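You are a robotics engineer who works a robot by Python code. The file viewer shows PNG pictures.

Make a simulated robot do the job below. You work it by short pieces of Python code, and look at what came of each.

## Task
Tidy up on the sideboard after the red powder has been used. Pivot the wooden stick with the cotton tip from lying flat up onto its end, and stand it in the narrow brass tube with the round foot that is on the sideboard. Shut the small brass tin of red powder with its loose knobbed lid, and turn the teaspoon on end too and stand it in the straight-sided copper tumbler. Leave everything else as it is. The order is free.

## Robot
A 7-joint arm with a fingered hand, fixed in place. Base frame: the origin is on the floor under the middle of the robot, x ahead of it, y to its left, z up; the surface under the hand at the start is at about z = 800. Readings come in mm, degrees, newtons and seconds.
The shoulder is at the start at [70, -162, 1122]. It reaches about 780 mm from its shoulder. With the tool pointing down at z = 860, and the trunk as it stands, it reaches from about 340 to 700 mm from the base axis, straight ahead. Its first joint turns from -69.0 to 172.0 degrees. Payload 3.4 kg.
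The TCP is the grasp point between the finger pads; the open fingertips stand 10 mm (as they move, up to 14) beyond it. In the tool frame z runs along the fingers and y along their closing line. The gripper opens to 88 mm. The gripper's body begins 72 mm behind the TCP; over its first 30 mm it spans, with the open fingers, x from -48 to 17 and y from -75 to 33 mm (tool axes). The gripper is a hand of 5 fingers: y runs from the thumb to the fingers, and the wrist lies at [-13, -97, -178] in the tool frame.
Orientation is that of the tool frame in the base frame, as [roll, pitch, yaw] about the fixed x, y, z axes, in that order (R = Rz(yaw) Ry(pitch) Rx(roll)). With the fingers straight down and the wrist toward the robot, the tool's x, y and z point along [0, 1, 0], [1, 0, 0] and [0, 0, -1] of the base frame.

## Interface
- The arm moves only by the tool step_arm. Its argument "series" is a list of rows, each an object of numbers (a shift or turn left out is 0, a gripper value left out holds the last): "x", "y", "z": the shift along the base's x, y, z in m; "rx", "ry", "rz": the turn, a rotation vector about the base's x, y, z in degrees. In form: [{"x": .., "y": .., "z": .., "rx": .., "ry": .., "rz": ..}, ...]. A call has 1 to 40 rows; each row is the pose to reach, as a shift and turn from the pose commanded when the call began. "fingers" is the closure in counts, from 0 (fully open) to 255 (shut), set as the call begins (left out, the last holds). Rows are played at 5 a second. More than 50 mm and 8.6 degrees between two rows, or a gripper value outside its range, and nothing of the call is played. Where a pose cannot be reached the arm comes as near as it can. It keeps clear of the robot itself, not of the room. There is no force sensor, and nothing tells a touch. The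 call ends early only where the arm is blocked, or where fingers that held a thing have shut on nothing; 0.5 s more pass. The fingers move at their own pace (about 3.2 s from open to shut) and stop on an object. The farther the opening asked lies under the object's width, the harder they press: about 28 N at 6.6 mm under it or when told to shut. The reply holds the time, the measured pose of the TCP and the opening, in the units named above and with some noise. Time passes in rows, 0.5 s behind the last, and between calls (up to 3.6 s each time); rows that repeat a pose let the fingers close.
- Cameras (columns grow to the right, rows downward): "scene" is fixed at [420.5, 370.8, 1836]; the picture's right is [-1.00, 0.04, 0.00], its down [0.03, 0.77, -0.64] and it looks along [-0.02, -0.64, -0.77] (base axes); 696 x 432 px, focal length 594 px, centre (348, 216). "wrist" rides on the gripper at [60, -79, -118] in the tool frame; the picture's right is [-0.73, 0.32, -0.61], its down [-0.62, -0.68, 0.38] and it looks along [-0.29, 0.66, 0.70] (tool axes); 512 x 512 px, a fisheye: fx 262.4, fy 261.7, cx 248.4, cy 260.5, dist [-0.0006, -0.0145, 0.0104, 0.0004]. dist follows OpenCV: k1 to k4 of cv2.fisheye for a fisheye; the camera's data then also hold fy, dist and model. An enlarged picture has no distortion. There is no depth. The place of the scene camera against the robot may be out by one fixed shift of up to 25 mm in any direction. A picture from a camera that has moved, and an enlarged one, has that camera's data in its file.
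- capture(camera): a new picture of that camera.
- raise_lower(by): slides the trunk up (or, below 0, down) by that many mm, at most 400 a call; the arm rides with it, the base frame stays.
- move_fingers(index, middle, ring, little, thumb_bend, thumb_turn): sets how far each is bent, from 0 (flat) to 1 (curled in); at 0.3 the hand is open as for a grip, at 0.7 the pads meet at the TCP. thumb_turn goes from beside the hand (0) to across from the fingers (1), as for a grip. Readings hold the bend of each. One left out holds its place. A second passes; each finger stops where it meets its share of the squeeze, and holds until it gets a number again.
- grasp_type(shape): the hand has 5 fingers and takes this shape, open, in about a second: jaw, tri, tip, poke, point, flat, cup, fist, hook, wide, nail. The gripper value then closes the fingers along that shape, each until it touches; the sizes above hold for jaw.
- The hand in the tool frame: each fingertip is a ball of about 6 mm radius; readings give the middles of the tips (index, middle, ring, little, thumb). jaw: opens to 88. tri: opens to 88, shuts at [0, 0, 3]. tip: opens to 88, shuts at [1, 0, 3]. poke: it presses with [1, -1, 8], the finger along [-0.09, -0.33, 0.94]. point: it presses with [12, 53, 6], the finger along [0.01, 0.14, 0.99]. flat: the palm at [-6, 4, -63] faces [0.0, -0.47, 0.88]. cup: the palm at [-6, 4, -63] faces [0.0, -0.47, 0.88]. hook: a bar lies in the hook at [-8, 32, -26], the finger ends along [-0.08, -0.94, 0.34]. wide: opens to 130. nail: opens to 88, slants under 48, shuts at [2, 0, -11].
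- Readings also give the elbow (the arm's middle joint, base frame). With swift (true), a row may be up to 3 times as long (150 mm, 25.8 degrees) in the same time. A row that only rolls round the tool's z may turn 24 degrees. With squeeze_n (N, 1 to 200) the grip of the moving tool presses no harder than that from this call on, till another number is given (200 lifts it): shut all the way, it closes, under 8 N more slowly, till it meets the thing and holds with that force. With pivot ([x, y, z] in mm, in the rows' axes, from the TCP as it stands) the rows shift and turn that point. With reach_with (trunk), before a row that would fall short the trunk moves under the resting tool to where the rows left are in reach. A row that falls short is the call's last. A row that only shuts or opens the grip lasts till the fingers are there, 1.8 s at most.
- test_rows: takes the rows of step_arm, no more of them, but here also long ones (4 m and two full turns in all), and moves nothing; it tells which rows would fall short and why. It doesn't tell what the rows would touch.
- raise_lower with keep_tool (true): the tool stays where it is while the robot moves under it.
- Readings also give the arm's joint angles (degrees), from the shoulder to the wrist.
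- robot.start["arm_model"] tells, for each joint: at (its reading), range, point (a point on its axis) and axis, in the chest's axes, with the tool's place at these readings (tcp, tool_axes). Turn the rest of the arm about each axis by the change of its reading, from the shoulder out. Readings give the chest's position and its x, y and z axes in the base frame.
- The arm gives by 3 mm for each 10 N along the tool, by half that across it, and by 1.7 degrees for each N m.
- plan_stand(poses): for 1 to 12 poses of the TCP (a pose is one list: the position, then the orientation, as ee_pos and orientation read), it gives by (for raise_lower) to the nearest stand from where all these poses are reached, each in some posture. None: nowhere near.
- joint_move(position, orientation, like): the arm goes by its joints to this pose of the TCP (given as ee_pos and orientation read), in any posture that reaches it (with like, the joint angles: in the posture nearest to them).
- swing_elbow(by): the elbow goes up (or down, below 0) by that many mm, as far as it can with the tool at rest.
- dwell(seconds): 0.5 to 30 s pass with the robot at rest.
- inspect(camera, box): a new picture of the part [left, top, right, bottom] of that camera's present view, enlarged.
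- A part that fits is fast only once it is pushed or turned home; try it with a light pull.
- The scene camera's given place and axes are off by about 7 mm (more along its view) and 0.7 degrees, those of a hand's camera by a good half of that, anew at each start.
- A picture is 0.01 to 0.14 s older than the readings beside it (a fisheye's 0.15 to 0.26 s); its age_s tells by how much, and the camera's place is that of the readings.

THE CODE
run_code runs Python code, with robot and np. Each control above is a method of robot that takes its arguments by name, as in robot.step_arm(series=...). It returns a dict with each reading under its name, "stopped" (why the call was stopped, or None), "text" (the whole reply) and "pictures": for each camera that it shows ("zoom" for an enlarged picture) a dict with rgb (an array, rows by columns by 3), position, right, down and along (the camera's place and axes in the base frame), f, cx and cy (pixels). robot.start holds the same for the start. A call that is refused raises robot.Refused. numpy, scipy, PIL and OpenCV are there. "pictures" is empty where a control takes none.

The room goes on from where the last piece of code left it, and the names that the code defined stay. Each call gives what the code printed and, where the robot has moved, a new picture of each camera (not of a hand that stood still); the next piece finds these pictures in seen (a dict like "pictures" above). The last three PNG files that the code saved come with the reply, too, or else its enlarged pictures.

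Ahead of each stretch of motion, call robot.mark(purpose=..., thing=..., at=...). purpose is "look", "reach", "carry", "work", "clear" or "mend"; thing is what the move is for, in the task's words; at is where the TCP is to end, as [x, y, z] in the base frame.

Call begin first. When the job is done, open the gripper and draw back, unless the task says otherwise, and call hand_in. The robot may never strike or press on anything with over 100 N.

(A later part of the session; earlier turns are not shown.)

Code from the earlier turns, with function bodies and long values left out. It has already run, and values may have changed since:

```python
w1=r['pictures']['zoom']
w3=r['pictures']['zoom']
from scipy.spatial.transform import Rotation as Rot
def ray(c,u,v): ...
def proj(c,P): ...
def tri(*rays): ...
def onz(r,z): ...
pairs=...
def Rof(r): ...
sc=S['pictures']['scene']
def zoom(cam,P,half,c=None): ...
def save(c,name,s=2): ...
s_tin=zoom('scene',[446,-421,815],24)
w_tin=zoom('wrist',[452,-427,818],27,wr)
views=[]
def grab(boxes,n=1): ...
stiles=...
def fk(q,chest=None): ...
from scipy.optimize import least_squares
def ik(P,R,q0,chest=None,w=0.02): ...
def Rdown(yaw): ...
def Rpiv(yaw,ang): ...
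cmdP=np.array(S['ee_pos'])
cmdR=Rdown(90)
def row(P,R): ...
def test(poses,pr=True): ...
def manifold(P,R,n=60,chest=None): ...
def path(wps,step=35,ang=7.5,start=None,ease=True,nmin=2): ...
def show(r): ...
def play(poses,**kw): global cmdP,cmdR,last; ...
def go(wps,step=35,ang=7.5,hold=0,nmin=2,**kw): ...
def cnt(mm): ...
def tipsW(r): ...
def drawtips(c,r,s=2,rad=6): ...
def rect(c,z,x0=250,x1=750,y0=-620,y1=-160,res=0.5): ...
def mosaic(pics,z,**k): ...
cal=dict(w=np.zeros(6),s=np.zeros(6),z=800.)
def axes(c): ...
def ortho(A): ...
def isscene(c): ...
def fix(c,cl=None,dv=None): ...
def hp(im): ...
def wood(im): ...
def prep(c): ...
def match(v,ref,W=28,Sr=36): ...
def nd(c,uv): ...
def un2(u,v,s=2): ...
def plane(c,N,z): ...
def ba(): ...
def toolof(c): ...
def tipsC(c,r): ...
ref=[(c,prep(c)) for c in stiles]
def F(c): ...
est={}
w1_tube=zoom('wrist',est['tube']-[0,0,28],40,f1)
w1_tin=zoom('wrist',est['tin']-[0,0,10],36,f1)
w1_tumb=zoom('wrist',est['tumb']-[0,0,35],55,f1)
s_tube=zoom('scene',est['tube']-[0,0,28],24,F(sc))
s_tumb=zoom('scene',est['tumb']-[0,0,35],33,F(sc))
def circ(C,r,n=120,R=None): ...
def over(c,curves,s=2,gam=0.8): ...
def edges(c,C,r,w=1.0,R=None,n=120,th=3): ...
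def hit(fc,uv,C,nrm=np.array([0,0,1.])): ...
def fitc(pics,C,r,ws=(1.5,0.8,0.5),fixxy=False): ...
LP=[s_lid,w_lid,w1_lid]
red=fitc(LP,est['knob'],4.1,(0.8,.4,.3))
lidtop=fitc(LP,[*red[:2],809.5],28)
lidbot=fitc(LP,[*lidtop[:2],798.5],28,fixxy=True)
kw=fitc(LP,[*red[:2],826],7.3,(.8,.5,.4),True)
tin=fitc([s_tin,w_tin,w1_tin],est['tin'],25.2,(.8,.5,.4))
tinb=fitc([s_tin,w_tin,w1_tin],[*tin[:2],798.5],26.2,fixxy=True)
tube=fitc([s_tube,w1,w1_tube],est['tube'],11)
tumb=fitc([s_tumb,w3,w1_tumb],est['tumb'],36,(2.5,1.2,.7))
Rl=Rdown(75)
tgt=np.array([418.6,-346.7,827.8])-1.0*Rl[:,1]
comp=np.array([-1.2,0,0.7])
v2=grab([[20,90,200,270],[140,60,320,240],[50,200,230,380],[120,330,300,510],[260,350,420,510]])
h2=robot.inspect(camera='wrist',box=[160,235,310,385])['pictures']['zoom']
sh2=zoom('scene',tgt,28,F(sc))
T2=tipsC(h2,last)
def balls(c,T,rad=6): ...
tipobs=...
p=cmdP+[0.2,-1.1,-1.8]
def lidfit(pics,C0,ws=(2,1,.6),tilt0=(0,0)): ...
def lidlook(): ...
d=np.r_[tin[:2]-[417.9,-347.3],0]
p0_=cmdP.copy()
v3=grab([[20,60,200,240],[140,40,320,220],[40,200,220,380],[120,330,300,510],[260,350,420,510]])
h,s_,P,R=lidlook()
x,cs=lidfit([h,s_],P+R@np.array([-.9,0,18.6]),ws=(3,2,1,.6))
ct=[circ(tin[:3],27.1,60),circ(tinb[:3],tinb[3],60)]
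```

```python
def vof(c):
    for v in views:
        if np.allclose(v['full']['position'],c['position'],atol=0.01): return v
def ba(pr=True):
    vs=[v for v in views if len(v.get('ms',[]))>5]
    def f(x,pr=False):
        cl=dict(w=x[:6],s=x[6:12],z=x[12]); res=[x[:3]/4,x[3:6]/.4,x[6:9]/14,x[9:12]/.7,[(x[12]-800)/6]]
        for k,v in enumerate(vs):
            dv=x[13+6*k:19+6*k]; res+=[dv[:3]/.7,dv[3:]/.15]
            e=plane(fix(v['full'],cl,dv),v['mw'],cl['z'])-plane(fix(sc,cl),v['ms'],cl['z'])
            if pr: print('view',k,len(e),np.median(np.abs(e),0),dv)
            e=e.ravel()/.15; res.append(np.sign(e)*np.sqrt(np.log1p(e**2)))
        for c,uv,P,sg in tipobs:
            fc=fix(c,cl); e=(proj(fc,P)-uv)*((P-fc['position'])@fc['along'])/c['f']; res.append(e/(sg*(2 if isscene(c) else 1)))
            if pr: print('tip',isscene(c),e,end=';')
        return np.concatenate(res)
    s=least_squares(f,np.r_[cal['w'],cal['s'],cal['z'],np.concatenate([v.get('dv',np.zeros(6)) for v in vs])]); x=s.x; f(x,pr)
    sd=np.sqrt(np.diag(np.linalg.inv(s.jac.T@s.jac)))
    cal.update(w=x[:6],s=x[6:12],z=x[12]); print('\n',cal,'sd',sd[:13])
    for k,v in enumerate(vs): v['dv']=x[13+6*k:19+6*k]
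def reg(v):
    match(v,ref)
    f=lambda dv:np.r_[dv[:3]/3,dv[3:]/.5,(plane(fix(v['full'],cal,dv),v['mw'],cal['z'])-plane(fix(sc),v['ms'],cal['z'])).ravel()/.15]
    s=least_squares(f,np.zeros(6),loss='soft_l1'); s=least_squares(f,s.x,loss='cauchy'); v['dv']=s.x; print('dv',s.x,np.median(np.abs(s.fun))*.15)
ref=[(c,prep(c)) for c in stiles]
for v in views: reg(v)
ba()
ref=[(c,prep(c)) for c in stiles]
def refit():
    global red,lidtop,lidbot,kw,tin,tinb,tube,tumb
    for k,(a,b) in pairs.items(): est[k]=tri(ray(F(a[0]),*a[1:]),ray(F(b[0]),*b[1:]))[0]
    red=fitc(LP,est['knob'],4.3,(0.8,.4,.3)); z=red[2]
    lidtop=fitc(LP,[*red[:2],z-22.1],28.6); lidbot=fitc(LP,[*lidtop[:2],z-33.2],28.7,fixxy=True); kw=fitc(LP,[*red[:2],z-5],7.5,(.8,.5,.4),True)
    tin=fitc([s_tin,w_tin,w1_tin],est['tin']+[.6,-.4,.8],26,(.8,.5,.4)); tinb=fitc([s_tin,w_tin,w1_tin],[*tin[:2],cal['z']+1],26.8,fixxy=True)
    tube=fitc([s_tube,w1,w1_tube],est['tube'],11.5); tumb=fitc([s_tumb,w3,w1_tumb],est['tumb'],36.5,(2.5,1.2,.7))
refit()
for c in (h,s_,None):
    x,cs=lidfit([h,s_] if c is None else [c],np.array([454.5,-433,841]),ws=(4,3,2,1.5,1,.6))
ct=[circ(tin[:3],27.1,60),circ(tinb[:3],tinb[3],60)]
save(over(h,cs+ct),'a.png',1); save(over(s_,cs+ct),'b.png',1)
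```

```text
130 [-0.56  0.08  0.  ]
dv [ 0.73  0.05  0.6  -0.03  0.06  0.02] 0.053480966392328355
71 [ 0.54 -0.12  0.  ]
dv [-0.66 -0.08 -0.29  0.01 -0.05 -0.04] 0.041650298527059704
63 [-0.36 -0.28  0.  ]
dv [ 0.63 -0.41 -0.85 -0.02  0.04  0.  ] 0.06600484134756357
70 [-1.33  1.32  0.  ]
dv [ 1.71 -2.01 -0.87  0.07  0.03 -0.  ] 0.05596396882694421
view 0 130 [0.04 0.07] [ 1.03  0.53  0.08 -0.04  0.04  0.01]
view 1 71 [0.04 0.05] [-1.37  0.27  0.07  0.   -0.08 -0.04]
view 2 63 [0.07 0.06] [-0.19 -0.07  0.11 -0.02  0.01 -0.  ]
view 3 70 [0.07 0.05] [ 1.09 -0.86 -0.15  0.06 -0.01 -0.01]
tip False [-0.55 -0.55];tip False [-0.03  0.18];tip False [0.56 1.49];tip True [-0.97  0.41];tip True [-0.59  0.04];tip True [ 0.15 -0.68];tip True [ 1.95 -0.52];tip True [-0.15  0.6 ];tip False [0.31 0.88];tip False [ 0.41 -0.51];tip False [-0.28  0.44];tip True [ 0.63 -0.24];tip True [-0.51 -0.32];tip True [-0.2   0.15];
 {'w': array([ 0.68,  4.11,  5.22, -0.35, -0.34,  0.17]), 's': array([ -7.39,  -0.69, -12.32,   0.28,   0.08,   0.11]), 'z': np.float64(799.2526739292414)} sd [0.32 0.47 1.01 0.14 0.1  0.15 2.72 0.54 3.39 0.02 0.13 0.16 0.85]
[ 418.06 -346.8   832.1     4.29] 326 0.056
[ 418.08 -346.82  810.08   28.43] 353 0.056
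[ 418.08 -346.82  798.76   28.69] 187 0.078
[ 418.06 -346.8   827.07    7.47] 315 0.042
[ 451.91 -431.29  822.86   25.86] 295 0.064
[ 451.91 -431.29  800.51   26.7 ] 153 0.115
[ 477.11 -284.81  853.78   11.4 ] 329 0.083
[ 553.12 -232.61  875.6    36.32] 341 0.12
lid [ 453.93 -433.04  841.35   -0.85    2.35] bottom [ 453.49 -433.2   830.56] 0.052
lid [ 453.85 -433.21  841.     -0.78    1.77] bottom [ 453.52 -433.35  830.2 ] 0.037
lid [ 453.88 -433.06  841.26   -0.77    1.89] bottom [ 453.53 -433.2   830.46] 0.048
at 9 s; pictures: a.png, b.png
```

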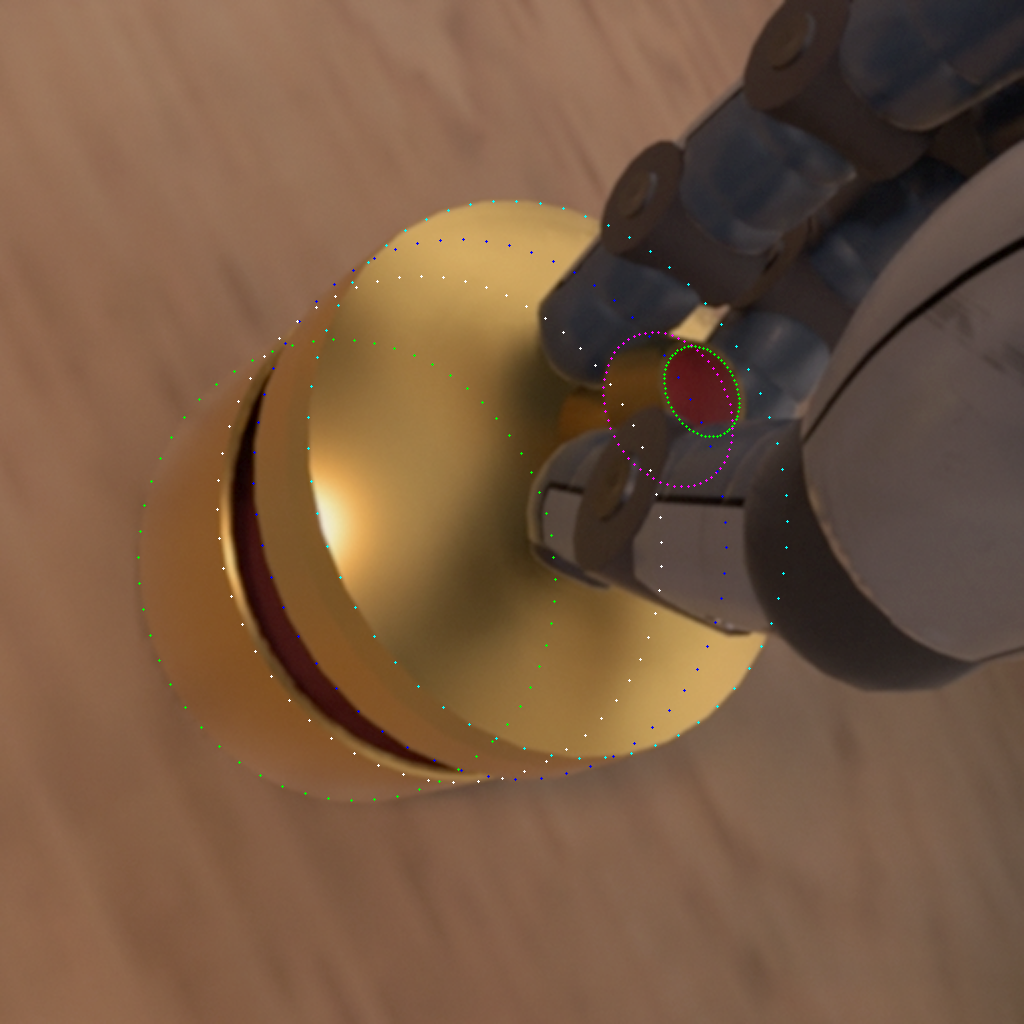

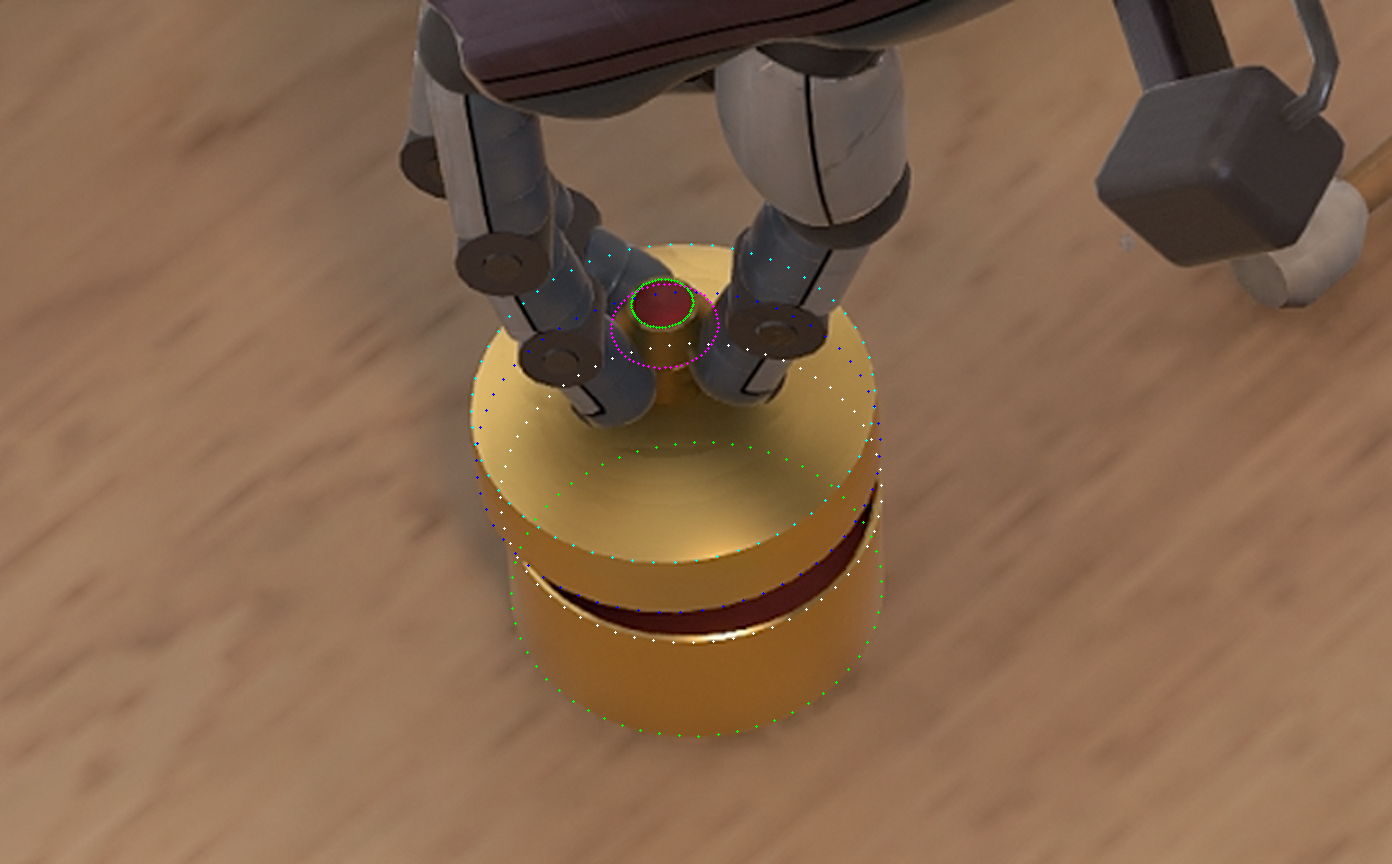

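```python
def lidmove(x,zb,gain=1,rot=True):
    Rt=Rot.from_rotvec(np.radians([x[3],x[4],0])).as_matrix(); B=x[:3]-10.8*Rt[:,2]
    dR=Rt.T if rot else np.eye(3)
    T=np.r_[B[:2]+gain*(tin[:2]-B[:2]),zb]
    return T+dR@(cmdP-B),dR@cmdR
r=go([lidmove(x,825.3)],step=3)
def lidcheck(C0,t0=(0,0)):
    global h,s_
    v=grab([[20,60,200,240],[140,40,320,220],[40,200,220,380],[120,330,300,510],[260,350,420,510]]); v['read']=last; reg(v)
    h,s_,P,R=lidlook()
    for c in (h,s_,None): x,cs=lidfit([h,s_] if c is None else [c],np.array(C0),ws=(4,3,2,1.5,1,.6),tilt0=t0)
    print('tin',tin)
    save(over(h,cs+ct),'a.png',.8); save(over(s_,cs+ct),'b.png',.8); return x
x=lidcheck([*tin[:2],836])
```

```text
{'stopped': None, 't': 9.7, 'ee_pos': [450.9, -431.0, 853.5], 'orientation': [178.3, -1.1, 75.2], 'opening': 1.8, 'bend': [0.68, 0.68, 1.0, 1.0, 0.69, 1.0], 'fingertips': [[8.1, 7.3, 4.1], [-7.7, 7.1, 2.5], [-21.8, -4.6, -55.0], [-31.6, -5.6, -58.7], [-0.8, -8.6, 3.0]], 'joint angles': [-36.0, 123.5, -13.8, 106.6, 16.3, -15.5, 118.7], 'elbow': [185.0, -424.5, 1239.7], 'chest position': [0.1, -2.3, 1122.5]}
err [ 2.58 -0.37  0.06] [-0.15 -0.03  0.18]
62 [-0.31  1.96  0.  ]
dv [ 0.67 -1.05  2.6  -0.03  0.38 -0.06] 0.0724415149215929
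tool [ 450.22 -429.66  852.52] [ 1.91  0.97 -0.93] [178.42  -1.17  75.08]
lid [ 452.09 -432.52  837.72   -0.14    0.83] bottom [ 451.93 -432.54  826.92] 0.057
lid [ 451.51 -431.78  836.     -0.2     0.15] bottom [ 451.48 -431.81  825.2 ] 0.042
lid [ 451.55 -432.98  834.48   -0.23    0.08] bottom [ 451.54 -433.02  823.68] 0.052
tin [ 451.91 -431.29  822.86   25.86]
at 10 s; pictures: scene, wrist, a.png, b.png
```

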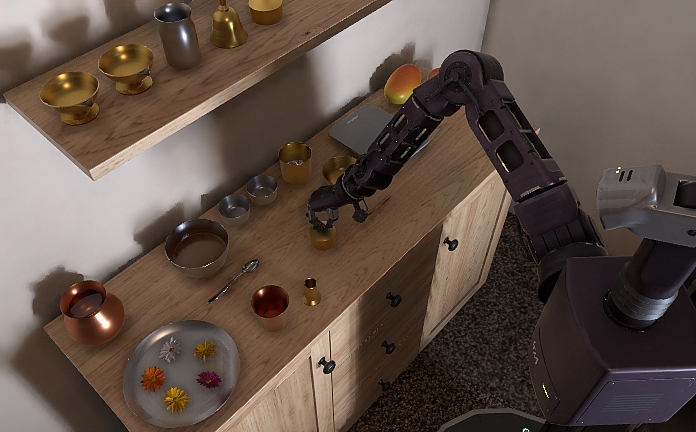

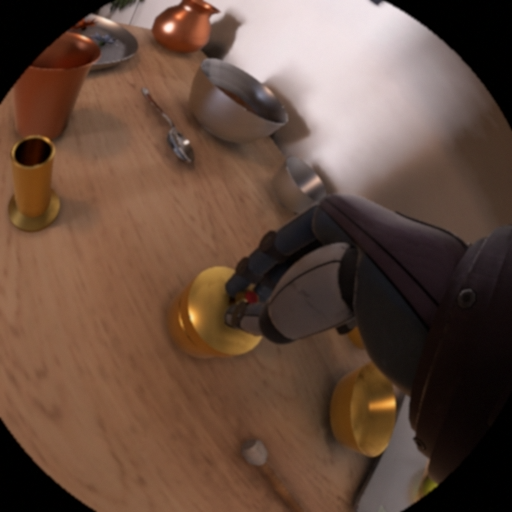

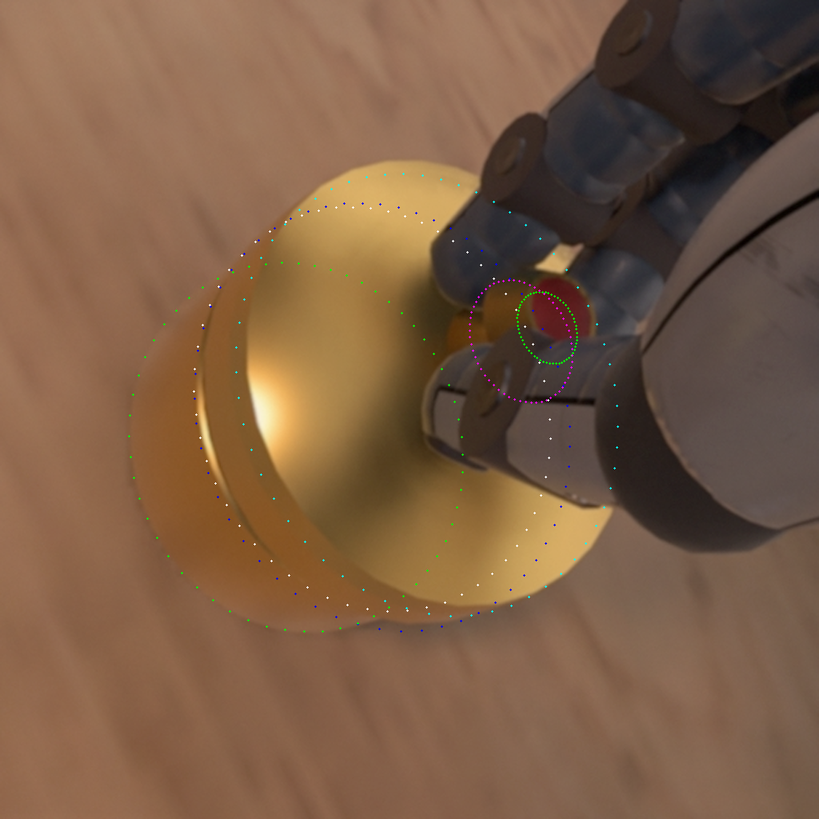

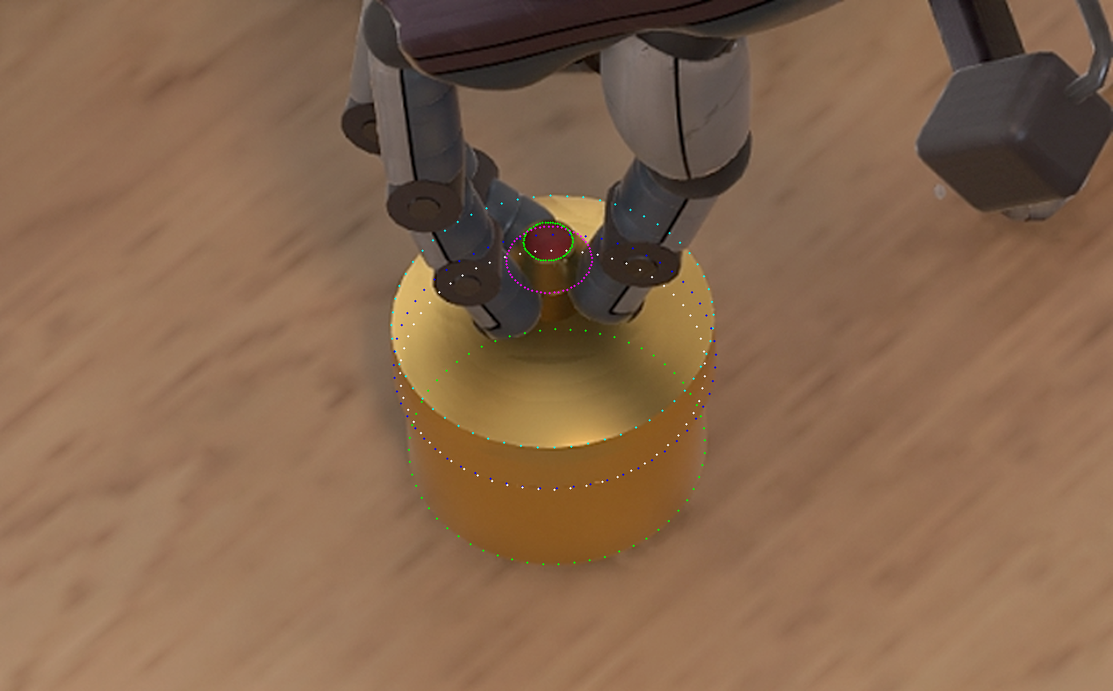

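```python
views.pop()
x=lidcheck([*tin[:2],836]); print(robot.capture(camera='scene')['text'], h.get('age_s'))
```

```text
64 [-0.07  1.97  0.  ]
dv [ 0.67 -1.03  2.6  -0.03  0.39 -0.07] 0.07010268089186411
tool [ 450.22 -429.66  852.52] [ 1.91  0.97 -0.93] [178.42  -1.17  75.08]
lid [ 452.11 -432.56  837.63   -0.14    0.77] bottom [ 451.97 -432.59  826.84] 0.053
lid [ 451.5  -431.69  836.11   -0.18    0.17] bottom [ 451.47 -431.72  825.31] 0.042
lid [ 451.55 -432.96  834.51   -0.23    0.09] bottom [ 451.53 -433.01  823.71] 0.054
tin [ 451.91 -431.29  822.86   25.86]
taken 0.214
at 10 s; pictures: a.png, b.png
```

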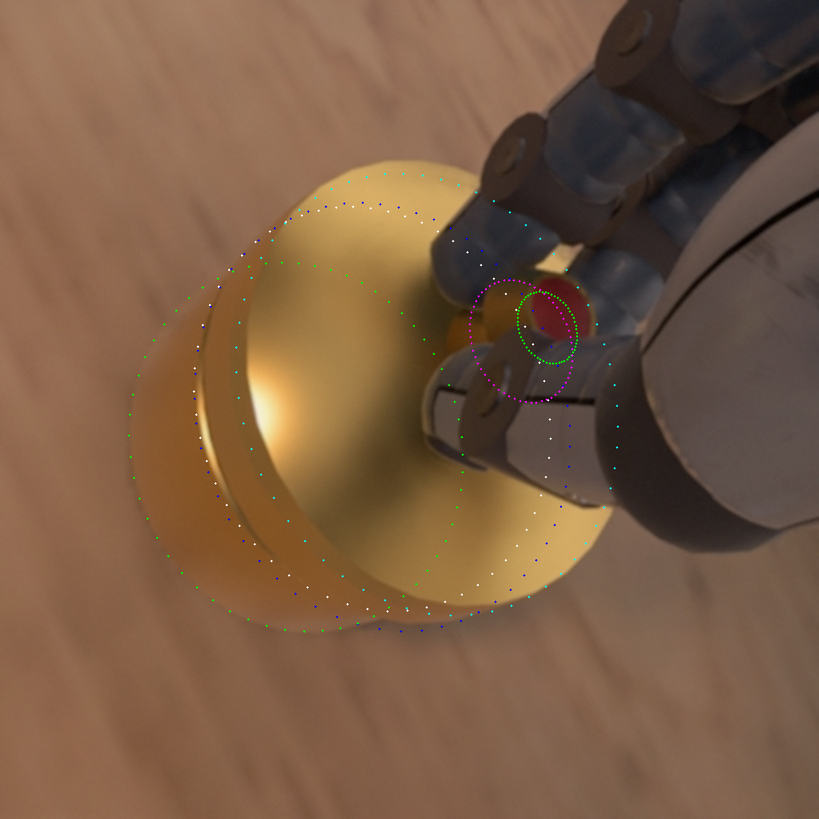

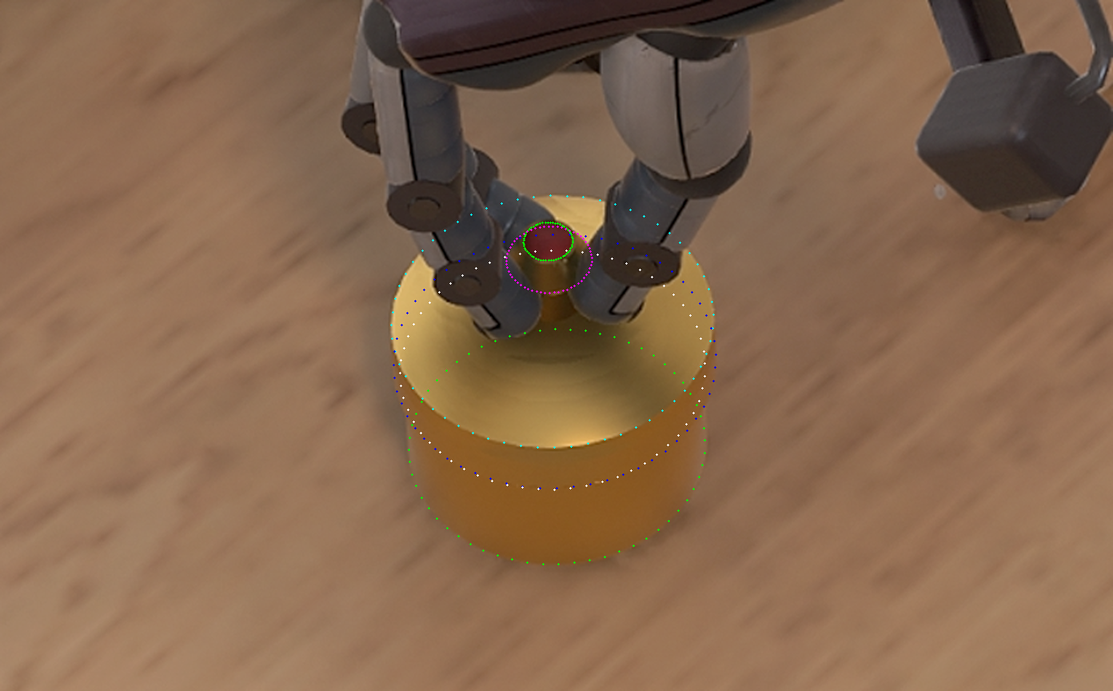

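```python
views.pop()
p=cmdP+[0.4,0.3,0]
r=play([(p-[0,0,dz],cmdR) for dz in (0.7,2,3.5,5,6,6.5)])
x=lidcheck([*tin[:2],829.5]); views.pop()
```

```text
{'stopped': None, 't': 11.1, 'ee_pos': [450.6, -428.5, 849.2], 'orientation': [178.4, -1.0, 75.1], 'opening': 2.1, 'bend': [0.69, 0.68, 1.0, 1.0, 0.69, 1.0], 'fingertips': [[8.1, 6.6, 3.7], [-7.7, 7.1, 2.5], [-21.8, -4.6, -55.0], [-31.6, -5.6, -58.7], [-0.1, -8.1, 3.4]], 'joint angles': [-37.3, 124.0, -13.3, 106.4, 13.9, -15.7, 121.6], 'elbow': [192.4, -419.9, 1237.4], 'chest position': [-0.4, -1.7, 1122.6]}
err [1.88 1.83 2.26] [-0.22  0.09  0.08]
68 [ 0.04 -0.72  0.  ]
dv [-0.22  0.15 -0.69  0.09 -0.11 -0.01] 0.06315917208380029
tool [ 450.09 -428.96  851.36] [1.38 1.37 4.42] [178.48  -0.94  75.02]
lid [ 452.09 -430.67  833.62   -1.43    1.87] bottom [ 451.74 -430.94  822.83] 0.065
lid [ 452.21 -430.02  833.72   -1.57    1.81] bottom [ 451.87 -430.31  822.93] 0.049
lid [ 452.24 -430.67  833.13   -1.59    1.98] bottom [ 451.87 -430.97  822.34] 0.112
tin [ 451.91 -431.29  822.86   25.86]
at 11 s; pictures: scene, wrist, a.png, b.png
```

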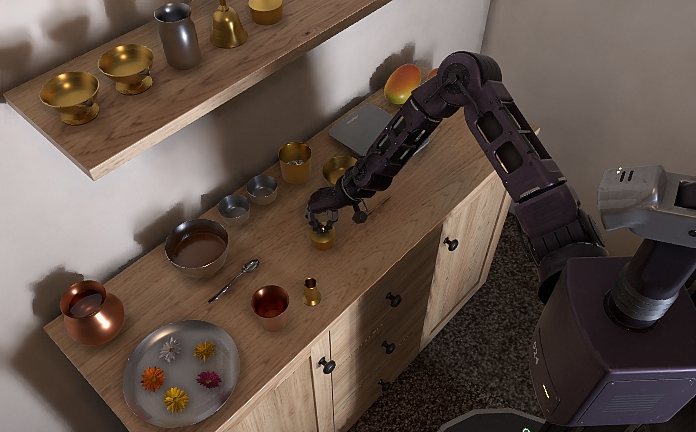

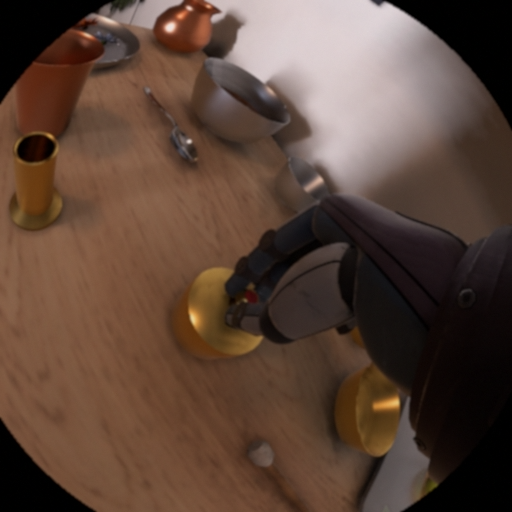

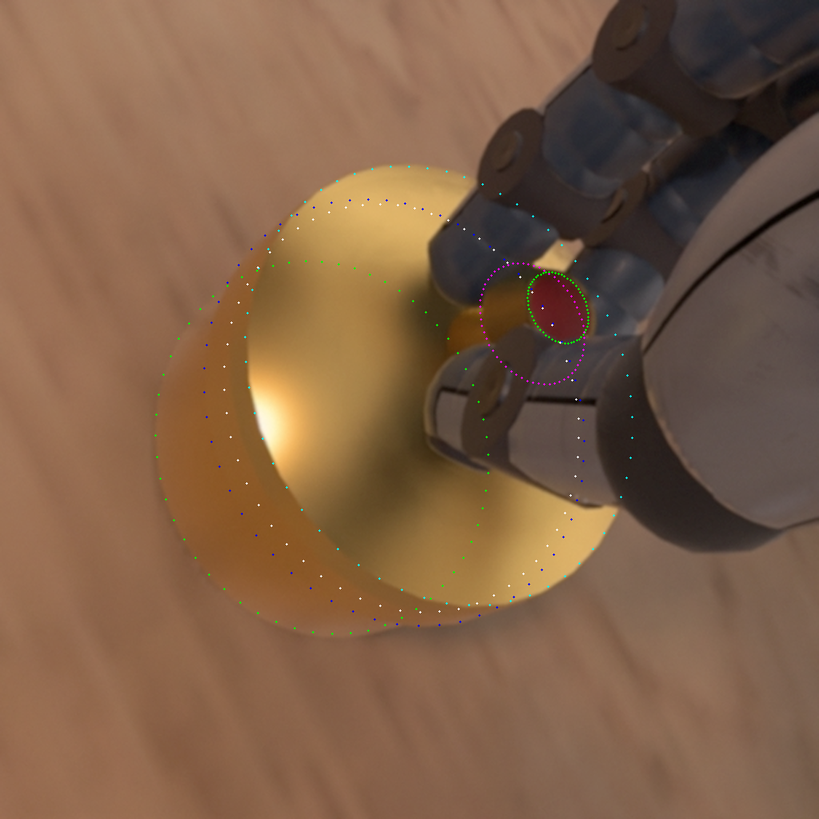

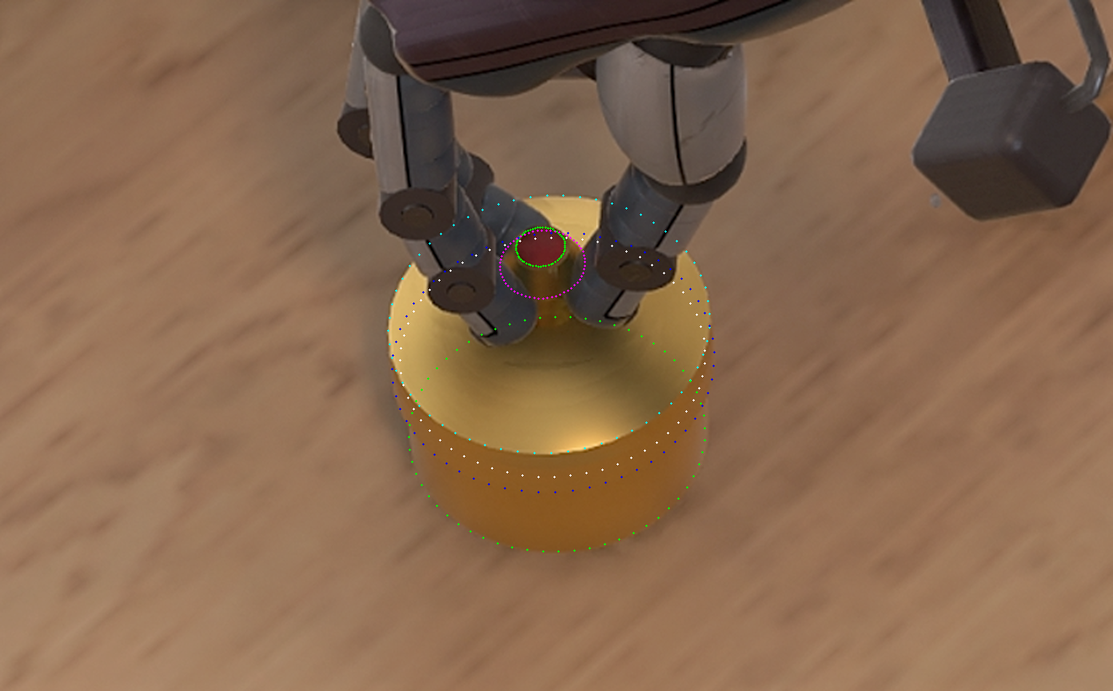

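```python
p=cmdP.copy(); u=np.array([-.72,-.69,0])
r=play([(p+u*a+[0,0,dz],cmdR) for a,dz in ((0.3,2.2),(0.8,3),(1.2,3),(1.2,2),(1.1,0.8),(1.1,0))])
x=lidcheck([*tin[:2],830.5]); views.pop()
```

```text
{'stopped': None, 't': 12.4, 'ee_pos': [448.6, -430.5, 848.5], 'orientation': [178.4, -1.0, 75.2], 'opening': 2.2, 'bend': [0.7, 0.68, 1.0, 1.0, 0.69, 1.0], 'fingertips': [[8.5, 5.7, 2.4], [-7.7, 7.1, 2.5], [-21.8, -4.6, -55.0], [-31.6, -5.6, -58.7], [-0.7, -9.0, 3.9]], 'joint angles': [-37.3, 123.4, -13.3, 106.4, 13.6, -15.9, 121.4], 'elbow': [192.5, -423.3, 1237.4], 'chest position': [0.0, -2.3, 1122.5]}
err [0.68 0.59 1.56] [-0.22  0.09  0.18]
66 [0.35 1.06 0.  ]
dv [-0.88 -0.46  1.98  0.08 -0.01 -0.02] 0.0701331522440114
tool [ 449.97 -429.69  847.2 ] [2.05 1.4  0.25] [178.45  -1.04  75.  ]
lid [ 451.35 -431.75  832.03    0.8    -0.26] bottom [ 451.4  -431.6   821.23] 0.051
lid [ 451.46 -431.41  830.9     0.82   -0.56] bottom [ 451.57 -431.26  820.11] 0.051
lid [ 451.47 -431.83  831.29    0.5     1.32] bottom [ 451.22 -431.73  820.5 ] 0.124
tin [ 451.91 -431.29  822.86   25.86]
at 12 s; pictures: scene, wrist, a.png, b.png
```

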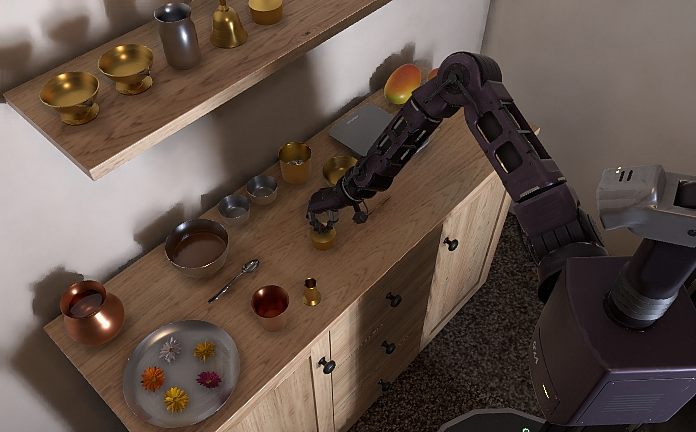

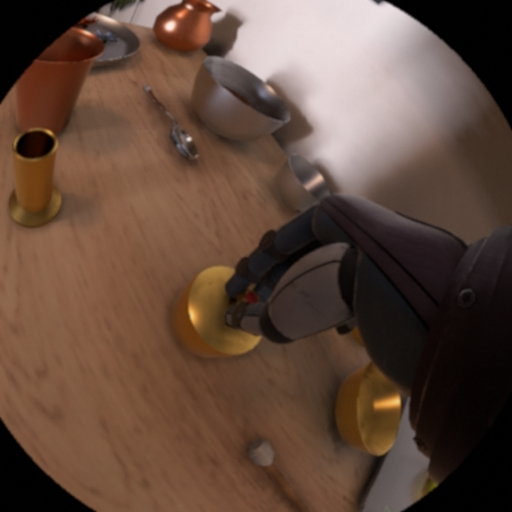

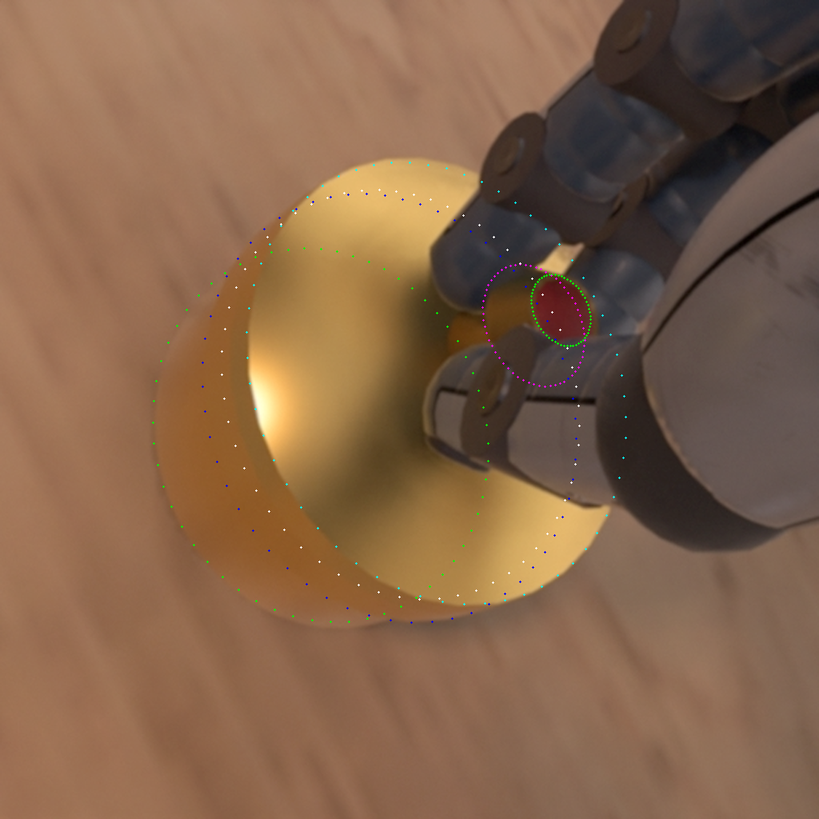

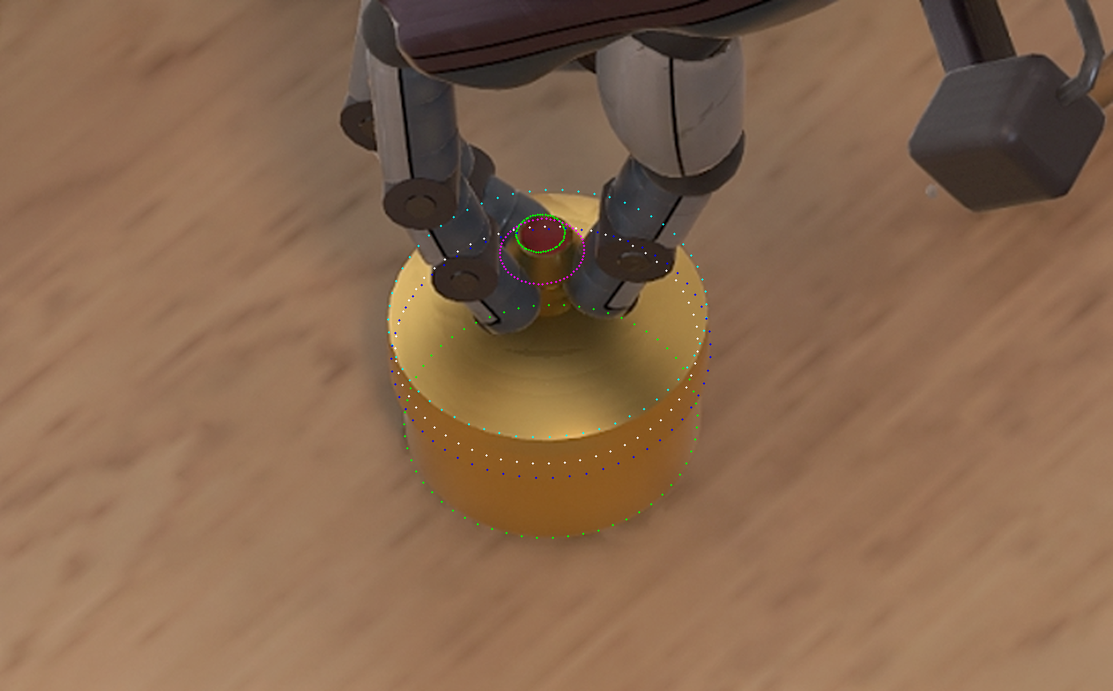

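```python
robot.mark(purpose='work',thing='knobbed lid',at=[450,-430,840])
p=cmdP.copy()
r=play([(p+[0,-0.02*dz,-dz],cmdR) for dz in (1.5,3.5,5.5,7.5,9,10.5,11)])
x=lidcheck([*tin[:2],824.5]); views.pop()
```

```text
{'stopped': None, 't': 14.1, 'ee_pos': [449.7, -429.8, 843.6], 'orientation': [178.2, -1.0, 75.2], 'opening': 2.5, 'bend': [0.7, 0.69, 1.0, 1.0, 0.69, 1.0], 'fingertips': [[8.5, 5.7, 2.4], [-7.7, 7.1, 2.5], [-21.8, -4.6, -55.0], [-31.6, -5.6, -58.7], [-0.7, -9.0, 3.9]], 'joint angles': [-38.9, 122.6, -11.9, 105.5, 13.3, -16.0, 121.1], 'elbow': [191.8, -425.3, 1229.4], 'chest position': [-2.5, -1.3, 1121.3]}
err [1.78 1.51 7.66] [-0.27 -0.1   0.18]
69 [-0.31  0.33  0.  ]
dv [ 0.07 -0.08  0.43  0.01 -0.06 -0.04] 0.07124651811818694
tool [ 449.05 -429.34  843.84] [1.13 1.96 7.9 ] [178.31  -1.    75.09]
lid [ 451.41 -431.35  827.45   -0.2    -0.19] bottom [ 451.45 -431.39  816.65] 0.044
lid [ 451.32 -431.02  827.47   -0.02   -0.58] bottom [ 451.43 -431.02  816.67] 0.05
lid [ 451.37 -431.29  827.3    -0.13   -0.38] bottom [ 451.44 -431.32  816.5 ] 0.077
tin [ 451.91 -431.29  822.86   25.86]
at 14 s; pictures: scene, wrist, a.png, b.png
```

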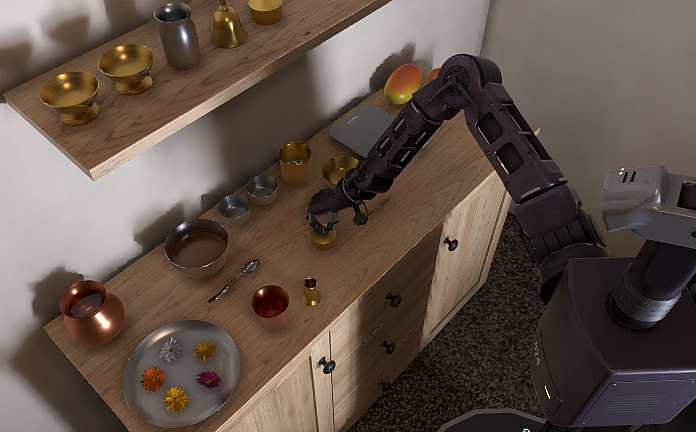

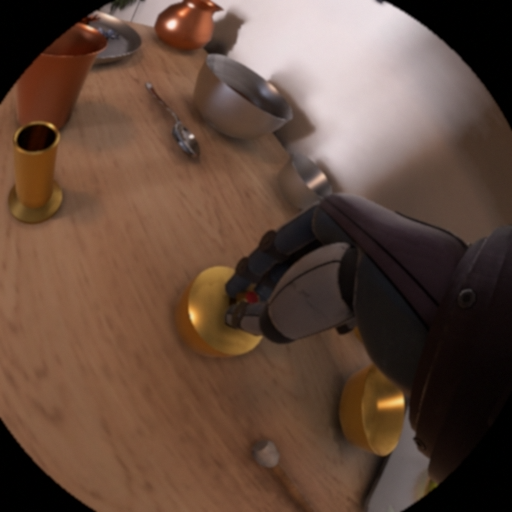

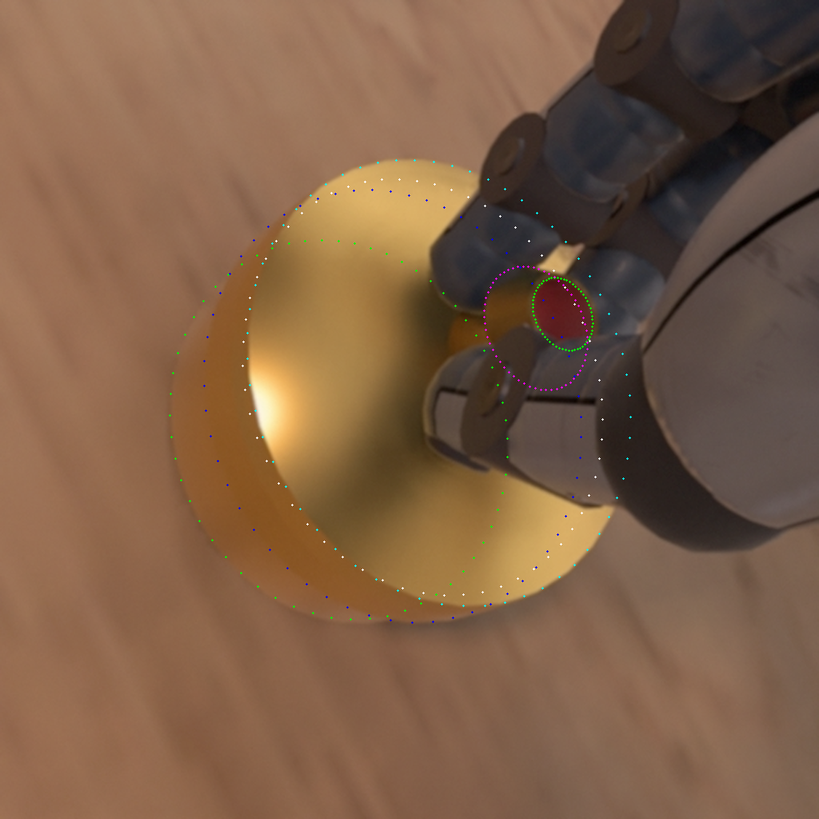

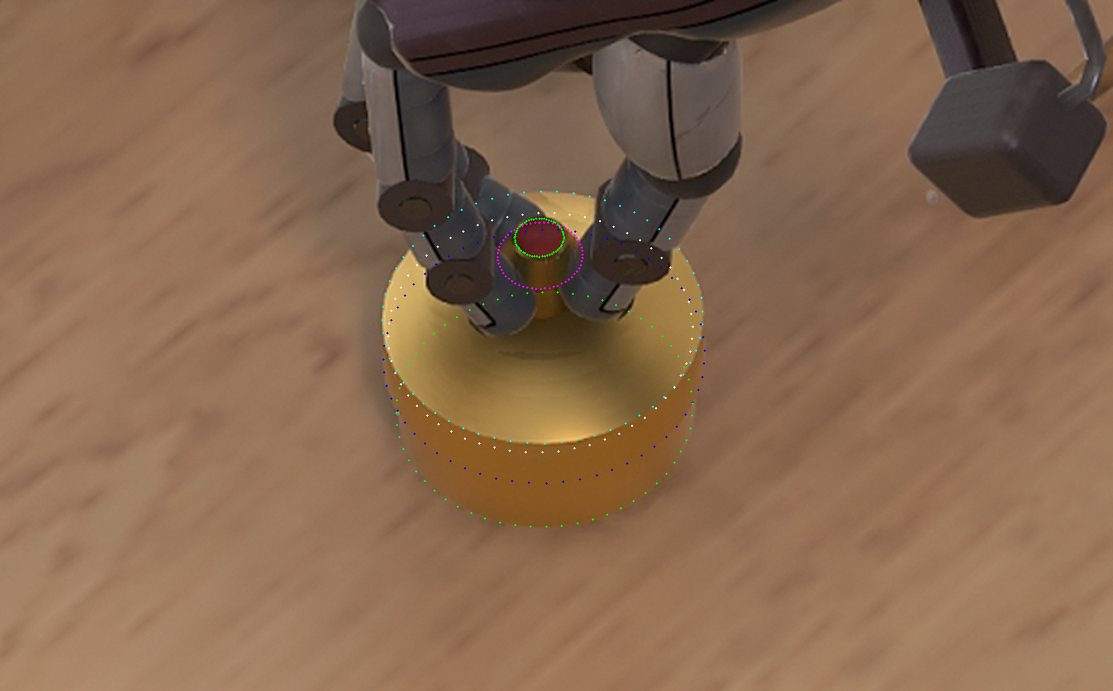

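```python
p=cmdP.copy()
r=play([(p+[0,0,-dz],cmdR) for dz in (2,4,5.5,6)])
x=lidcheck([*tin[:2],827]); views.pop()
```

```text
{'stopped': None, 't': 14.9, 'ee_pos': [449.9, -429.6, 843.5], 'orientation': [177.9, -0.9, 75.1], 'opening': 2.2, 'bend': [0.69, 0.69, 1.0, 1.0, 0.69, 1.0], 'fingertips': [[7.4, 6.4, 4.7], [-7.7, 7.1, 2.5], [-21.8, -4.6, -55.0], [-31.6, -5.6, -58.7], [-0.7, -9.0, 3.9]], 'joint angles': [-39.5, 122.3, -11.3, 105.1, 13.3, -16.1, 120.9], 'elbow': [191.9, -422.6, 1229.8], 'chest position': [-3.6, -0.7, 1122.0]}
err [ 1.98  1.71 13.56] [-0.45 -0.37  0.07]
64 [0.53 1.05 0.  ]
dv [-0.88 -0.3   1.22 -0.04  0.02 -0.07] 0.06247405915934223
tool [ 450.27 -428.77  842.96] [ 2.34  2.53 13.02] [177.98  -1.07  75.11]
lid [ 451.6  -431.36  827.36   -0.57    0.05] bottom [ 451.59 -431.47  816.56] 0.053
lid [ 451.57 -431.23  827.11   -0.05   -0.2 ] bottom [ 451.6  -431.24  816.31] 0.051
lid [ 451.59 -431.33  827.1    -0.12   -0.09] bottom [ 451.6  -431.35  816.3 ] 0.065
tin [ 451.91 -431.29  822.86   25.86]
at 15 s; pictures: scene, wrist, a.png, b.png
```

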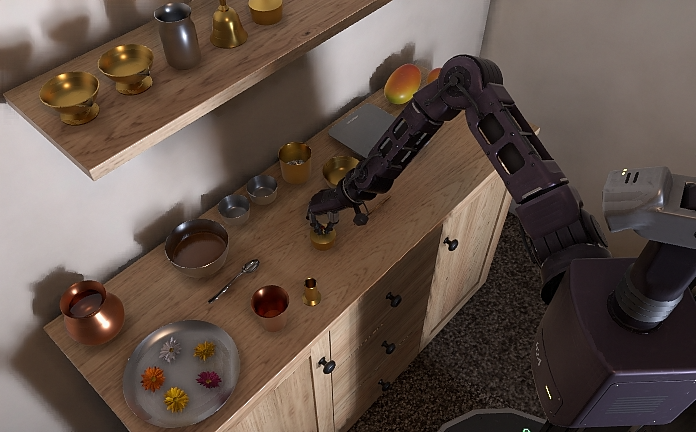

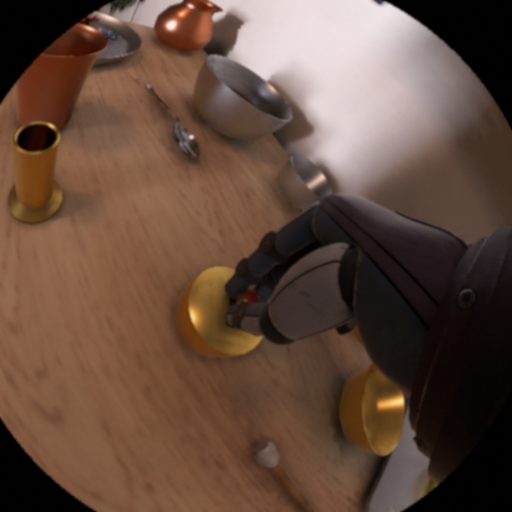

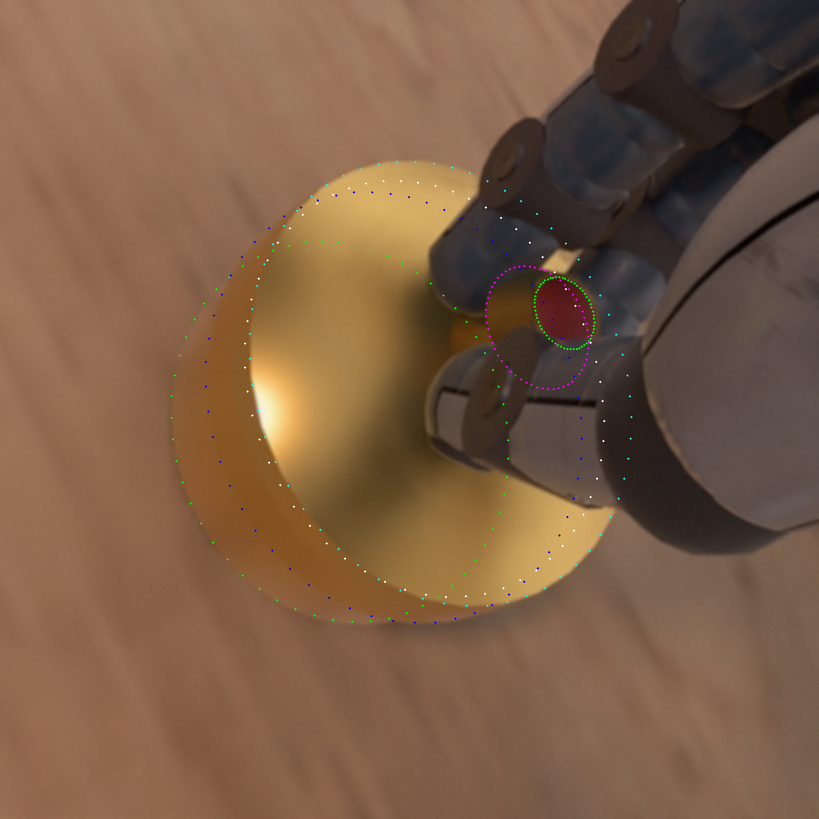

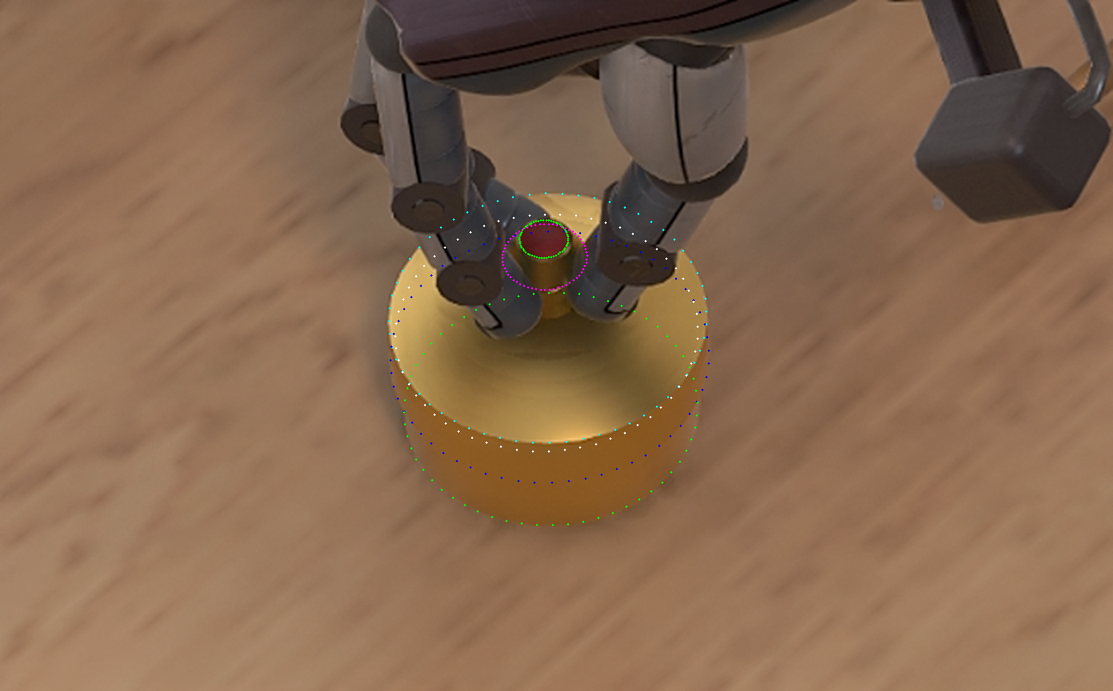

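```python
p=cmdP.copy(); print(p)
r=play([(p+[0,0,dz],cmdR) for dz in (4,9,13,15.5,16)])
x=lidcheck([*tin[:2],829.5]); views.pop()
tb=fitc([h,s_],[*tin[:2],801.5],26.7,(2,1,.6),fixxy=True); print(tinb)
```

```text
[ 447.92 -431.31  829.94]
{'stopped': None, 't': 16.1, 'ee_pos': [450.1, -430.5, 847.7], 'orientation': [178.4, -1.1, 75.1], 'opening': 1.9, 'bend': [0.68, 0.68, 1.0, 1.0, 0.69, 1.0], 'fingertips': [[7.4, 7.6, 4.0], [-7.7, 7.1, 2.5], [-21.8, -4.6, -55.0], [-31.6, -5.6, -58.7], [0.3, -8.0, 3.2]], 'joint angles': [-37.3, 123.0, -13.1, 106.5, 14.1, -16.2, 120.6], 'elbow': [192.5, -424.1, 1237.1], 'chest position': [0.9, -3.2, 1123.5]}
err [2.18 0.81 1.76] [-0.12  0.06  0.08]
71 [-0.41 -1.26  0.  ]
dv [ 1.62  0.14 -1.91  0.08  0.1  -0.09] 0.0578047074760093
tool [ 448.1  -429.89  847.21] [0.17 1.42 1.27] [178.35  -1.08  75.08]
lid [ 451.21 -431.47  830.09   -2.94   -0.36] bottom [ 451.28 -432.03  819.3 ] 0.082
lid [ 450.92 -431.6   829.13    0.2     0.58] bottom [ 450.81 -431.56  818.33] 0.042
lid [ 450.92 -431.16  829.64    0.05    0.68] bottom [ 450.79 -431.15  818.85] 0.076
tin [ 451.91 -431.29  822.86   25.86]
[ 451.91 -431.29  802.62   27.14] 90 0.176
[ 451.91 -431.29  800.51   26.7 ]
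at 16 s; pictures: scene, wrist, a.png, b.png
```

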